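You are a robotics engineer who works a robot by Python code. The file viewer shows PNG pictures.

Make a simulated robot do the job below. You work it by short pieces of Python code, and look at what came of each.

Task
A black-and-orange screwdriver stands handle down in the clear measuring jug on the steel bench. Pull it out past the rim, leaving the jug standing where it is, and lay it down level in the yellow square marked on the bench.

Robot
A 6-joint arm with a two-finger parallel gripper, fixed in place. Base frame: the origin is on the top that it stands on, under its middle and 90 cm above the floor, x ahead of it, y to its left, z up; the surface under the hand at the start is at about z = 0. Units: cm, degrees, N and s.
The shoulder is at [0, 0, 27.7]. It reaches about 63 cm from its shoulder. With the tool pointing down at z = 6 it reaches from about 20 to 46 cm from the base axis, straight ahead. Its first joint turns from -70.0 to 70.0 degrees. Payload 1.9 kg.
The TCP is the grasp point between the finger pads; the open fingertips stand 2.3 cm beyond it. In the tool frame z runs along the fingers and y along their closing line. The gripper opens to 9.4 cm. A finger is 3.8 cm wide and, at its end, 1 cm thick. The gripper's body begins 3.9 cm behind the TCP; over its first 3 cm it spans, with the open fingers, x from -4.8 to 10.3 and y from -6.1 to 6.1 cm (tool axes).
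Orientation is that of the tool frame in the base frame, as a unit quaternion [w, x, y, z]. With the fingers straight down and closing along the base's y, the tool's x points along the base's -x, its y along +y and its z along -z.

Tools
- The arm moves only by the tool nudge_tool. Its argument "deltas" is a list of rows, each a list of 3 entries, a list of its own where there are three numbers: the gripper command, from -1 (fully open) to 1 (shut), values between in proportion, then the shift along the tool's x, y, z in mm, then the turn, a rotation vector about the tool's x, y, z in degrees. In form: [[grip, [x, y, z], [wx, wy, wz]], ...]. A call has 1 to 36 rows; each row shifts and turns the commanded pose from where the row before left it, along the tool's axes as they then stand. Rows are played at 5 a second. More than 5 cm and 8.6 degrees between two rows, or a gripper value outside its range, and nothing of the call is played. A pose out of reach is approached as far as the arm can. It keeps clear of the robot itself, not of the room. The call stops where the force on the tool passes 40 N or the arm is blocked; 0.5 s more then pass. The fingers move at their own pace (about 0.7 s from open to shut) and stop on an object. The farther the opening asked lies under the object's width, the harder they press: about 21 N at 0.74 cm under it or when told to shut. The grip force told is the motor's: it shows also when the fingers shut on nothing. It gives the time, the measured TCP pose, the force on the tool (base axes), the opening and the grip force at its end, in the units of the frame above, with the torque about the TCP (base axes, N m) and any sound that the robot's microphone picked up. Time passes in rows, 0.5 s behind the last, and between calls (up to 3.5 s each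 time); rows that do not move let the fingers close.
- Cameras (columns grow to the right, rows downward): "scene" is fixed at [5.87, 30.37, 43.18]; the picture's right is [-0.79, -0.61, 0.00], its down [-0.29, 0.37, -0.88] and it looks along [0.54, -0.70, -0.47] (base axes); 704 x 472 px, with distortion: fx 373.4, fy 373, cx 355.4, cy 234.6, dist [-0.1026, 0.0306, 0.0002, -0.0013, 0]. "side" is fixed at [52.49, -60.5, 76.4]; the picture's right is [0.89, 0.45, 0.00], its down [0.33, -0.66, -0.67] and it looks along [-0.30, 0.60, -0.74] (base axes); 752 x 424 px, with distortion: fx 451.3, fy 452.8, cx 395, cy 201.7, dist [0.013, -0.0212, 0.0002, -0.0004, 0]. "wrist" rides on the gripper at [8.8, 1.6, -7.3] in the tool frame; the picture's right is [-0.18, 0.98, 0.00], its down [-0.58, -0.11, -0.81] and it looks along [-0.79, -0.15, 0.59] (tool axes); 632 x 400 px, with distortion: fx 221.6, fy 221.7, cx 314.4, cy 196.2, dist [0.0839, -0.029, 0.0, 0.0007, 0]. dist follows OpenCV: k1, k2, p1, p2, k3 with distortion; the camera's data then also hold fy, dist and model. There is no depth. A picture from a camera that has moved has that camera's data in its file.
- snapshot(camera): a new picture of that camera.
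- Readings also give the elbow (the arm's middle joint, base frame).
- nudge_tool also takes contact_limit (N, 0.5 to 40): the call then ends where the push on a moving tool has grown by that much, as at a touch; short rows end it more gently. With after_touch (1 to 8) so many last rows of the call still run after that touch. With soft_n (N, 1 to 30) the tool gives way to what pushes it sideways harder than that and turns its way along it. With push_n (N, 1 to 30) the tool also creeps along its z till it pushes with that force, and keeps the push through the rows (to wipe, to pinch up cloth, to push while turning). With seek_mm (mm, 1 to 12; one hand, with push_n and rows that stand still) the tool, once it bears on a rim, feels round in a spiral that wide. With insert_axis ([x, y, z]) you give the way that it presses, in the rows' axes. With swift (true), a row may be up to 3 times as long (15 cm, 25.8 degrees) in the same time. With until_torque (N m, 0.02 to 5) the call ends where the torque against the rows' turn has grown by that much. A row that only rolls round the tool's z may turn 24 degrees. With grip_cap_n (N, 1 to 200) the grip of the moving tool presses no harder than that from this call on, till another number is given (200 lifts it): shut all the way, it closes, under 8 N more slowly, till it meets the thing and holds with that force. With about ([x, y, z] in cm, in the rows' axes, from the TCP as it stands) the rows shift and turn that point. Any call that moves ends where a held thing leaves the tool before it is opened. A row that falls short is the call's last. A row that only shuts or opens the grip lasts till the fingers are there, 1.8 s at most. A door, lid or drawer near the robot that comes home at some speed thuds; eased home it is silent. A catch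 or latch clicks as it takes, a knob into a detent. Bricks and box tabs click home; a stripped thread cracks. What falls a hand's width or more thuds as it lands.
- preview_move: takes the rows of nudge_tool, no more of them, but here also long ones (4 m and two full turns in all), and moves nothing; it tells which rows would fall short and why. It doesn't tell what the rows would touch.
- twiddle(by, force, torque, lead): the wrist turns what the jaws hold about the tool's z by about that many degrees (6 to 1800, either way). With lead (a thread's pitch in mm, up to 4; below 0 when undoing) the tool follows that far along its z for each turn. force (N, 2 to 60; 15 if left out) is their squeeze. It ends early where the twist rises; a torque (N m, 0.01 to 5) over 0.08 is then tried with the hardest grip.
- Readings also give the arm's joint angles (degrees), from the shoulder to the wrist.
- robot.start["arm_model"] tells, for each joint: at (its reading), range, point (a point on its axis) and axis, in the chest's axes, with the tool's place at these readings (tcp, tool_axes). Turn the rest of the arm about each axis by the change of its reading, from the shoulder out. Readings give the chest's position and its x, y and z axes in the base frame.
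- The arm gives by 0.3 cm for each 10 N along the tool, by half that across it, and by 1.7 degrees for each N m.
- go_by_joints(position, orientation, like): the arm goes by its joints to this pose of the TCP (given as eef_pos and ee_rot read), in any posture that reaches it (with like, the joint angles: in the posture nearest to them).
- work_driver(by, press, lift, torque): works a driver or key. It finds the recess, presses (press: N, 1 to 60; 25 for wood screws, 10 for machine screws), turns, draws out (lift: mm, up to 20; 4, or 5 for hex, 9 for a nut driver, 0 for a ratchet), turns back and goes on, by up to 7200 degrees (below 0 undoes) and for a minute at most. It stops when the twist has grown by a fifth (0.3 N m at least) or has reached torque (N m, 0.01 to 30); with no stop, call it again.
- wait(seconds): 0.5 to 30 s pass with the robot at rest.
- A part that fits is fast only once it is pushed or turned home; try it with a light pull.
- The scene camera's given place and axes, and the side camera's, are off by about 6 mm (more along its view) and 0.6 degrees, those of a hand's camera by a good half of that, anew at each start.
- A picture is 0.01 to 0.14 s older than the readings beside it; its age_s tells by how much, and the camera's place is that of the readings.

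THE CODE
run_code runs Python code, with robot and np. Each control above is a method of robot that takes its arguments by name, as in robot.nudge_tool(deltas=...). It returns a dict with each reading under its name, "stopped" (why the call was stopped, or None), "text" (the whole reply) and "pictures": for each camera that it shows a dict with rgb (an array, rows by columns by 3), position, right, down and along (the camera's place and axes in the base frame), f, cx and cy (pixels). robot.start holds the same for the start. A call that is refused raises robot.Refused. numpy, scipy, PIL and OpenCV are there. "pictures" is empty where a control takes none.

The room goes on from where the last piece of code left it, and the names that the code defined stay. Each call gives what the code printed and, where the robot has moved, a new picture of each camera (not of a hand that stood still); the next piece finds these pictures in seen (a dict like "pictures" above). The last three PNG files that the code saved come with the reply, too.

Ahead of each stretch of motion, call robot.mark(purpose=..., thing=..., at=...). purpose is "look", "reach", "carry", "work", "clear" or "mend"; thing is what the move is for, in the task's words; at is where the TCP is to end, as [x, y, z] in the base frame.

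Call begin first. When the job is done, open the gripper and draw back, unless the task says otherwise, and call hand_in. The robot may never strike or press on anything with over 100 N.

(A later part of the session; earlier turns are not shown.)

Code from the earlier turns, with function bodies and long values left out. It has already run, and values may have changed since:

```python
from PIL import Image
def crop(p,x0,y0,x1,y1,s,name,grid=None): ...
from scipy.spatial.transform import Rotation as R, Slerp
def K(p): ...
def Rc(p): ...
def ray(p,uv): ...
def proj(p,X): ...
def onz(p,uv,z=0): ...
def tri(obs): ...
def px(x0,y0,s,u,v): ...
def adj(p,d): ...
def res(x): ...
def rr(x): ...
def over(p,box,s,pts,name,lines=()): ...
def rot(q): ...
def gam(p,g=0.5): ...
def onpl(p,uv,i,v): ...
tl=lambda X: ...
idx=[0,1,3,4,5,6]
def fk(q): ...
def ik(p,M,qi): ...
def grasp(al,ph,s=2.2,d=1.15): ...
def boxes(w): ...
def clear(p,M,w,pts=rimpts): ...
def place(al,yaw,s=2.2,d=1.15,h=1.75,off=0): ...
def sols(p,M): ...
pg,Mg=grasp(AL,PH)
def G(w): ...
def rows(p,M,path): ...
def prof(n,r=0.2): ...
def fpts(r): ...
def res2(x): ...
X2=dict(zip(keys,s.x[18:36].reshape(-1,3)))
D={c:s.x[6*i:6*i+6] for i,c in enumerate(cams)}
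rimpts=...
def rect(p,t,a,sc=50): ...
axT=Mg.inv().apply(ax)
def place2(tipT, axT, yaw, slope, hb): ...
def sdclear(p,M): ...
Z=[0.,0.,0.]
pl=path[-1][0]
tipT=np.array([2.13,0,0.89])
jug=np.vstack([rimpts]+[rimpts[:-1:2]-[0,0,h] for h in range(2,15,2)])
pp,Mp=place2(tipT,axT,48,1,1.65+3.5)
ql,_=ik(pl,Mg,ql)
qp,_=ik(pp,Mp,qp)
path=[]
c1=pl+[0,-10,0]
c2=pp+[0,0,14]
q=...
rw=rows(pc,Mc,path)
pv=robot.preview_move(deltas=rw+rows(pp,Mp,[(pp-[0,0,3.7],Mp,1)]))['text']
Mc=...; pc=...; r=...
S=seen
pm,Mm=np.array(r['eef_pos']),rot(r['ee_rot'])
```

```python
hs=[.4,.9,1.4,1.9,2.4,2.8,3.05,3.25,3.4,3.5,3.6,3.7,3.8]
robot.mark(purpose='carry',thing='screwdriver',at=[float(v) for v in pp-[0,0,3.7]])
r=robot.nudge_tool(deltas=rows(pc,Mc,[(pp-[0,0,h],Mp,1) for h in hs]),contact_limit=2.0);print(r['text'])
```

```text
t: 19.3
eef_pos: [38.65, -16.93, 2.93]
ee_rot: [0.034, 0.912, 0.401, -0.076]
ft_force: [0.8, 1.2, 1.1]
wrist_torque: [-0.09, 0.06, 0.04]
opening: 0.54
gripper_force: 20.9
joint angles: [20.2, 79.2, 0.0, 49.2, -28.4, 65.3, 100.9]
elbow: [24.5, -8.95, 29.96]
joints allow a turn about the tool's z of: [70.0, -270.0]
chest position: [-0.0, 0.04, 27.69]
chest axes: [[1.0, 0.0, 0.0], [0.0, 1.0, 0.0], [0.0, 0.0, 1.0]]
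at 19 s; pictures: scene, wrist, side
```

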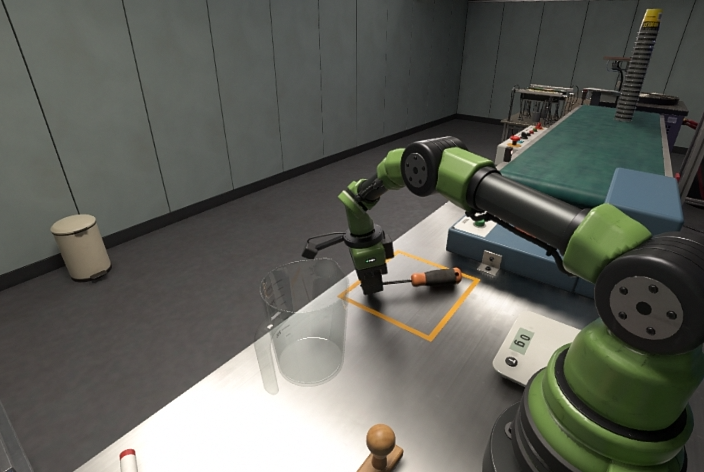

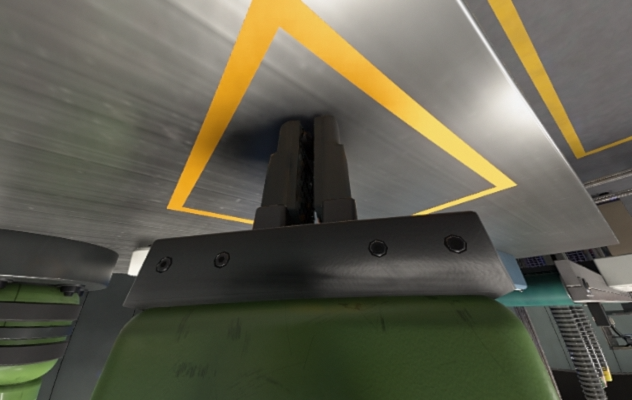

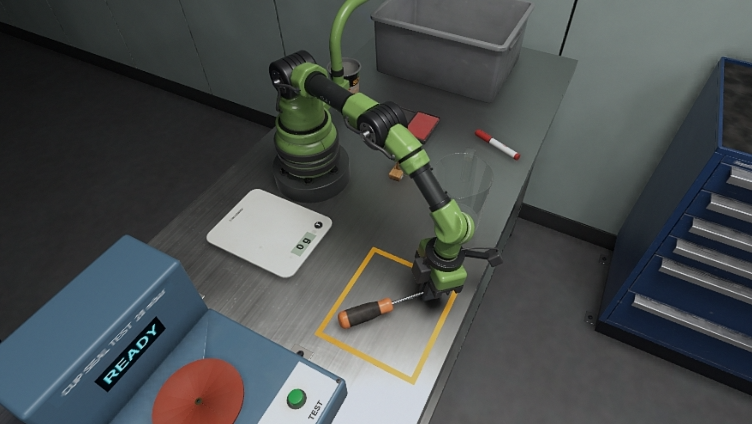

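```python
pc=pp-[0,0,3.8];pend=pc+[-1,-3,15]
robot.mark(purpose='clear',thing='screwdriver',at=[float(v) for v in pend])
r=robot.nudge_tool(deltas=[[G(w),Z,Z] for w in (1.3,2.2,3.4,5.0)]);print(r['text'])
```

```text
t: 20.6
eef_pos: [38.63, -16.93, 2.9]
ee_rot: [0.032, 0.912, 0.402, -0.072]
ft_force: [-0.1, -0.2, 0.5]
mean force: [0.37, 0.09, 0.2]
wrist_torque: [-0.02, 0.0, -0.02]
opening: 5.04
gripper_force: 0.0
joint angles: [20.3, 78.9, 0.0, 49.9, -27.9, 64.5, 100.9]
elbow: [23.86, -8.82, 30.08]
joints allow a turn about the tool's z of: [70.0, -270.0]
chest position: [-0.0, 0.04, 27.69]
chest axes: [[1.0, 0.0, 0.0], [0.0, 1.0, 0.0], [0.0, 0.0, 1.0]]
at 21 s; pictures: scene, wrist, side
```

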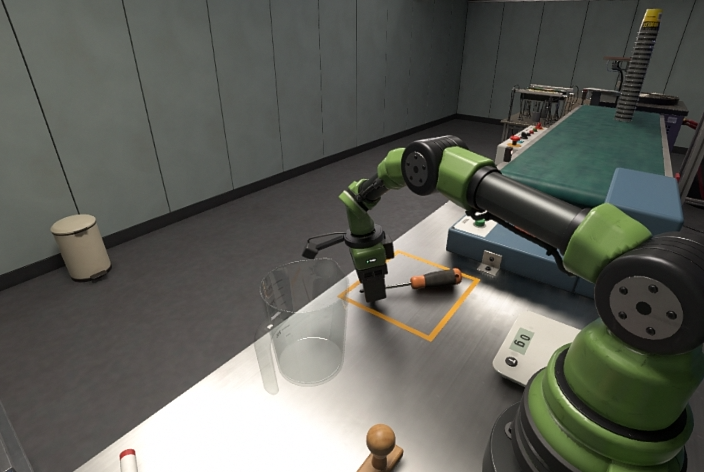

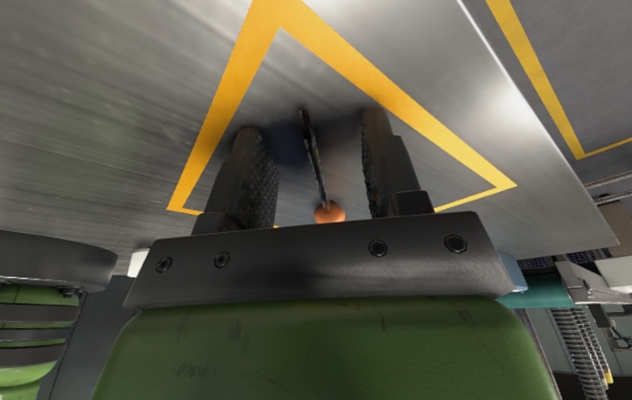

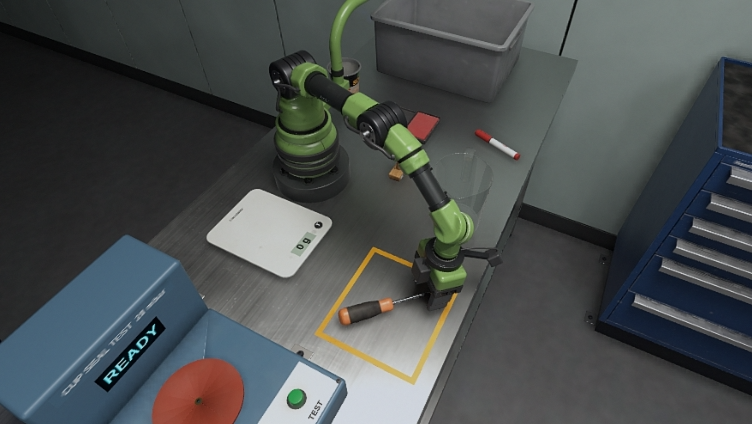

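```python
pend=pc+[-2,-1.5,16]
path=[(pc+np.array([-2*u*u,-1.5*u*u,16*u]),Mp,G(min(9.4,5+10*u))) for u in prof(8,.3)]
print([round(min(clear(a,b,9.4,jug).values()),1) for a,b,g in path])
rw=rows(pc,Mc,path);pv=robot.preview_move(deltas=rw)['text'];print(pv)
if 'every row is in reach' in pv:
    robot.mark(purpose='clear',thing='screwdriver',at=[float(v) for v in pend])
    r=robot.nudge_tool(deltas=rw);print(r['text']);pc=pend
```

```text
[np.float64(5.4), np.float64(5.5), np.float64(6.0), np.float64(6.7), np.float64(8.1), np.float64(9.1), np.float64(9.8), np.float64(10.1)]
every row is in reach
t: 22.7
eef_pos: [36.45, -18.49, 19.04]
ee_rot: [0.033, 0.912, 0.402, -0.072]
ft_force: [-0.1, 0.9, 0.4]
wrist_torque: [-0.04, -0.03, 0.01]
opening: 9.35
gripper_force: 0.0
joint angles: [23.3, 53.4, 0.0, 59.6, -33.1, 83.2, 88.6]
elbow: [20.34, -8.55, 41.21]
joints allow a turn about the tool's z of: [80.0, -260.0]
chest position: [-0.0, 0.04, 27.69]
chest axes: [[1.0, 0.0, 0.0], [0.0, 1.0, 0.0], [0.0, 0.0, 1.0]]
at 23 s; pictures: scene, wrist, side
```

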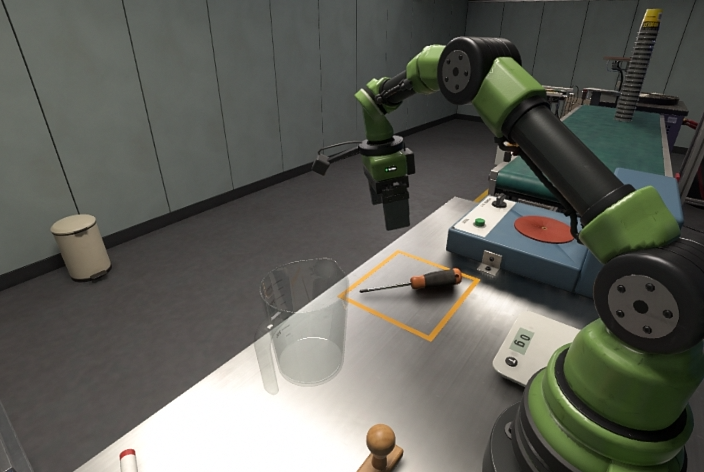

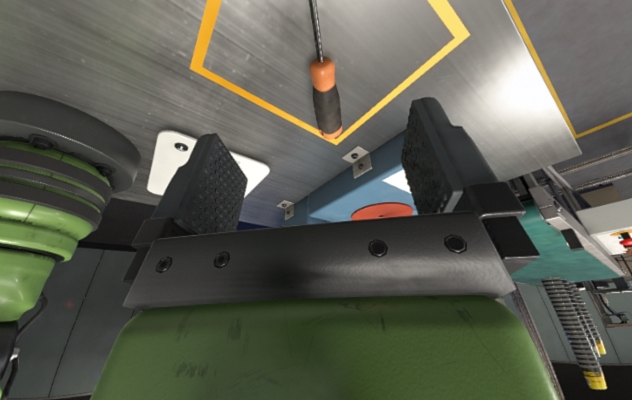

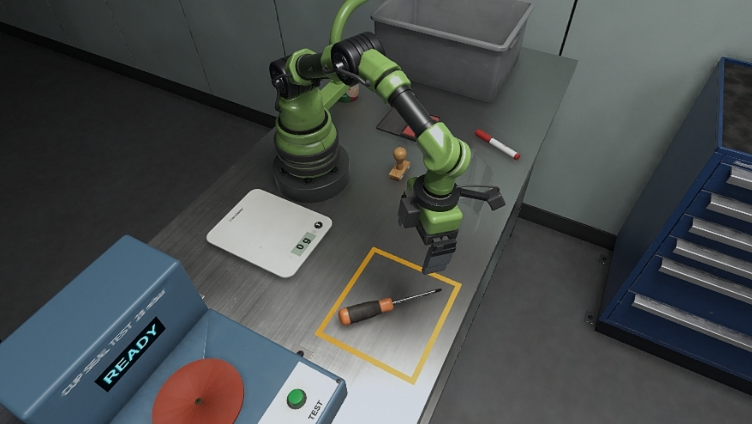

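```python
S=seen
over(adj(S['scene'],D['scene']),(250,240,490,400),5,rimpts[::3],'a.png')
crop(S['side'],305,235,475,395,6,'b.png')
A_,B_=adj(S['scene'],D['scene']),adj(S['side'],D['side'])
t_=tri([(A_,np.array([359.7,291.])),(B_,np.array([441,289.3]))]);j_=tri([(A_,np.array([411.5,283.3])),(B_,np.array([392.5,302.3]))])
print(t_,j_);v=j_[0]-t_[0];print(np.degrees(np.arcsin(v[2]/np.linalg.norm(v))),t_[0]+v/np.linalg.norm(v)*20.3)
```

```text
(array([ 40.07, -15.34,   0.52]), [array([0.03, 0.02]), array([ 0.02, -0.  ])]) (array([ 33.07, -22.54,   1.26]), [array([-0.68, -0.05]), array([-0.71, -0.  ])])
4.219058674135424 [ 25.96 -29.87   2.02]
at 23 s; pictures: a.png, b.png
```

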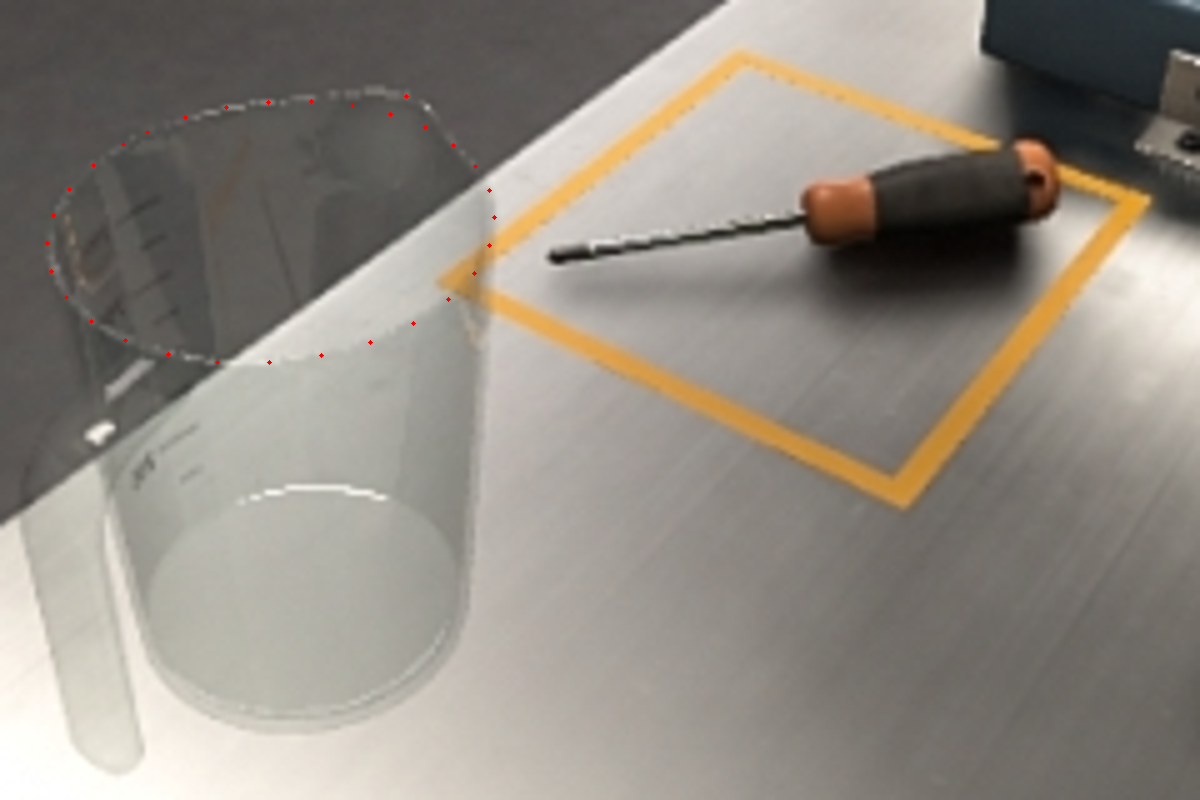

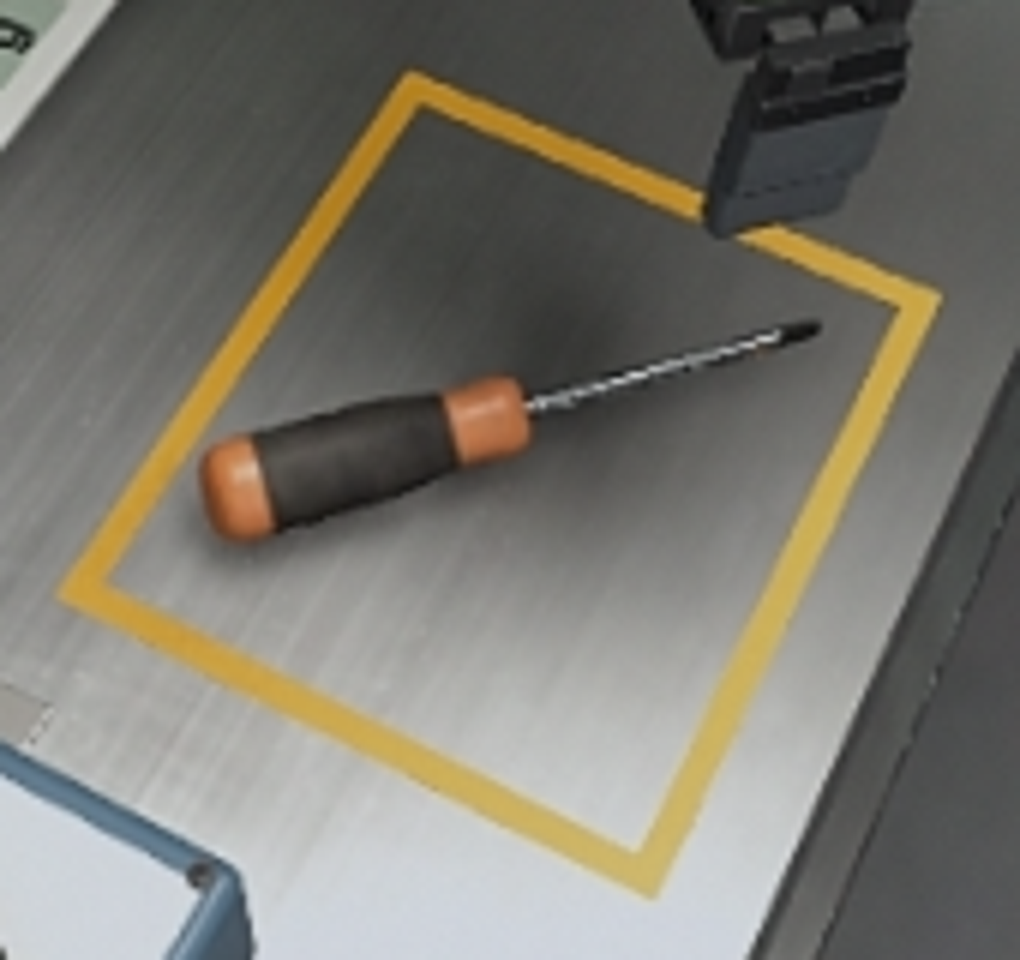

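Request:
hand_in()

```text
Handed in.
```

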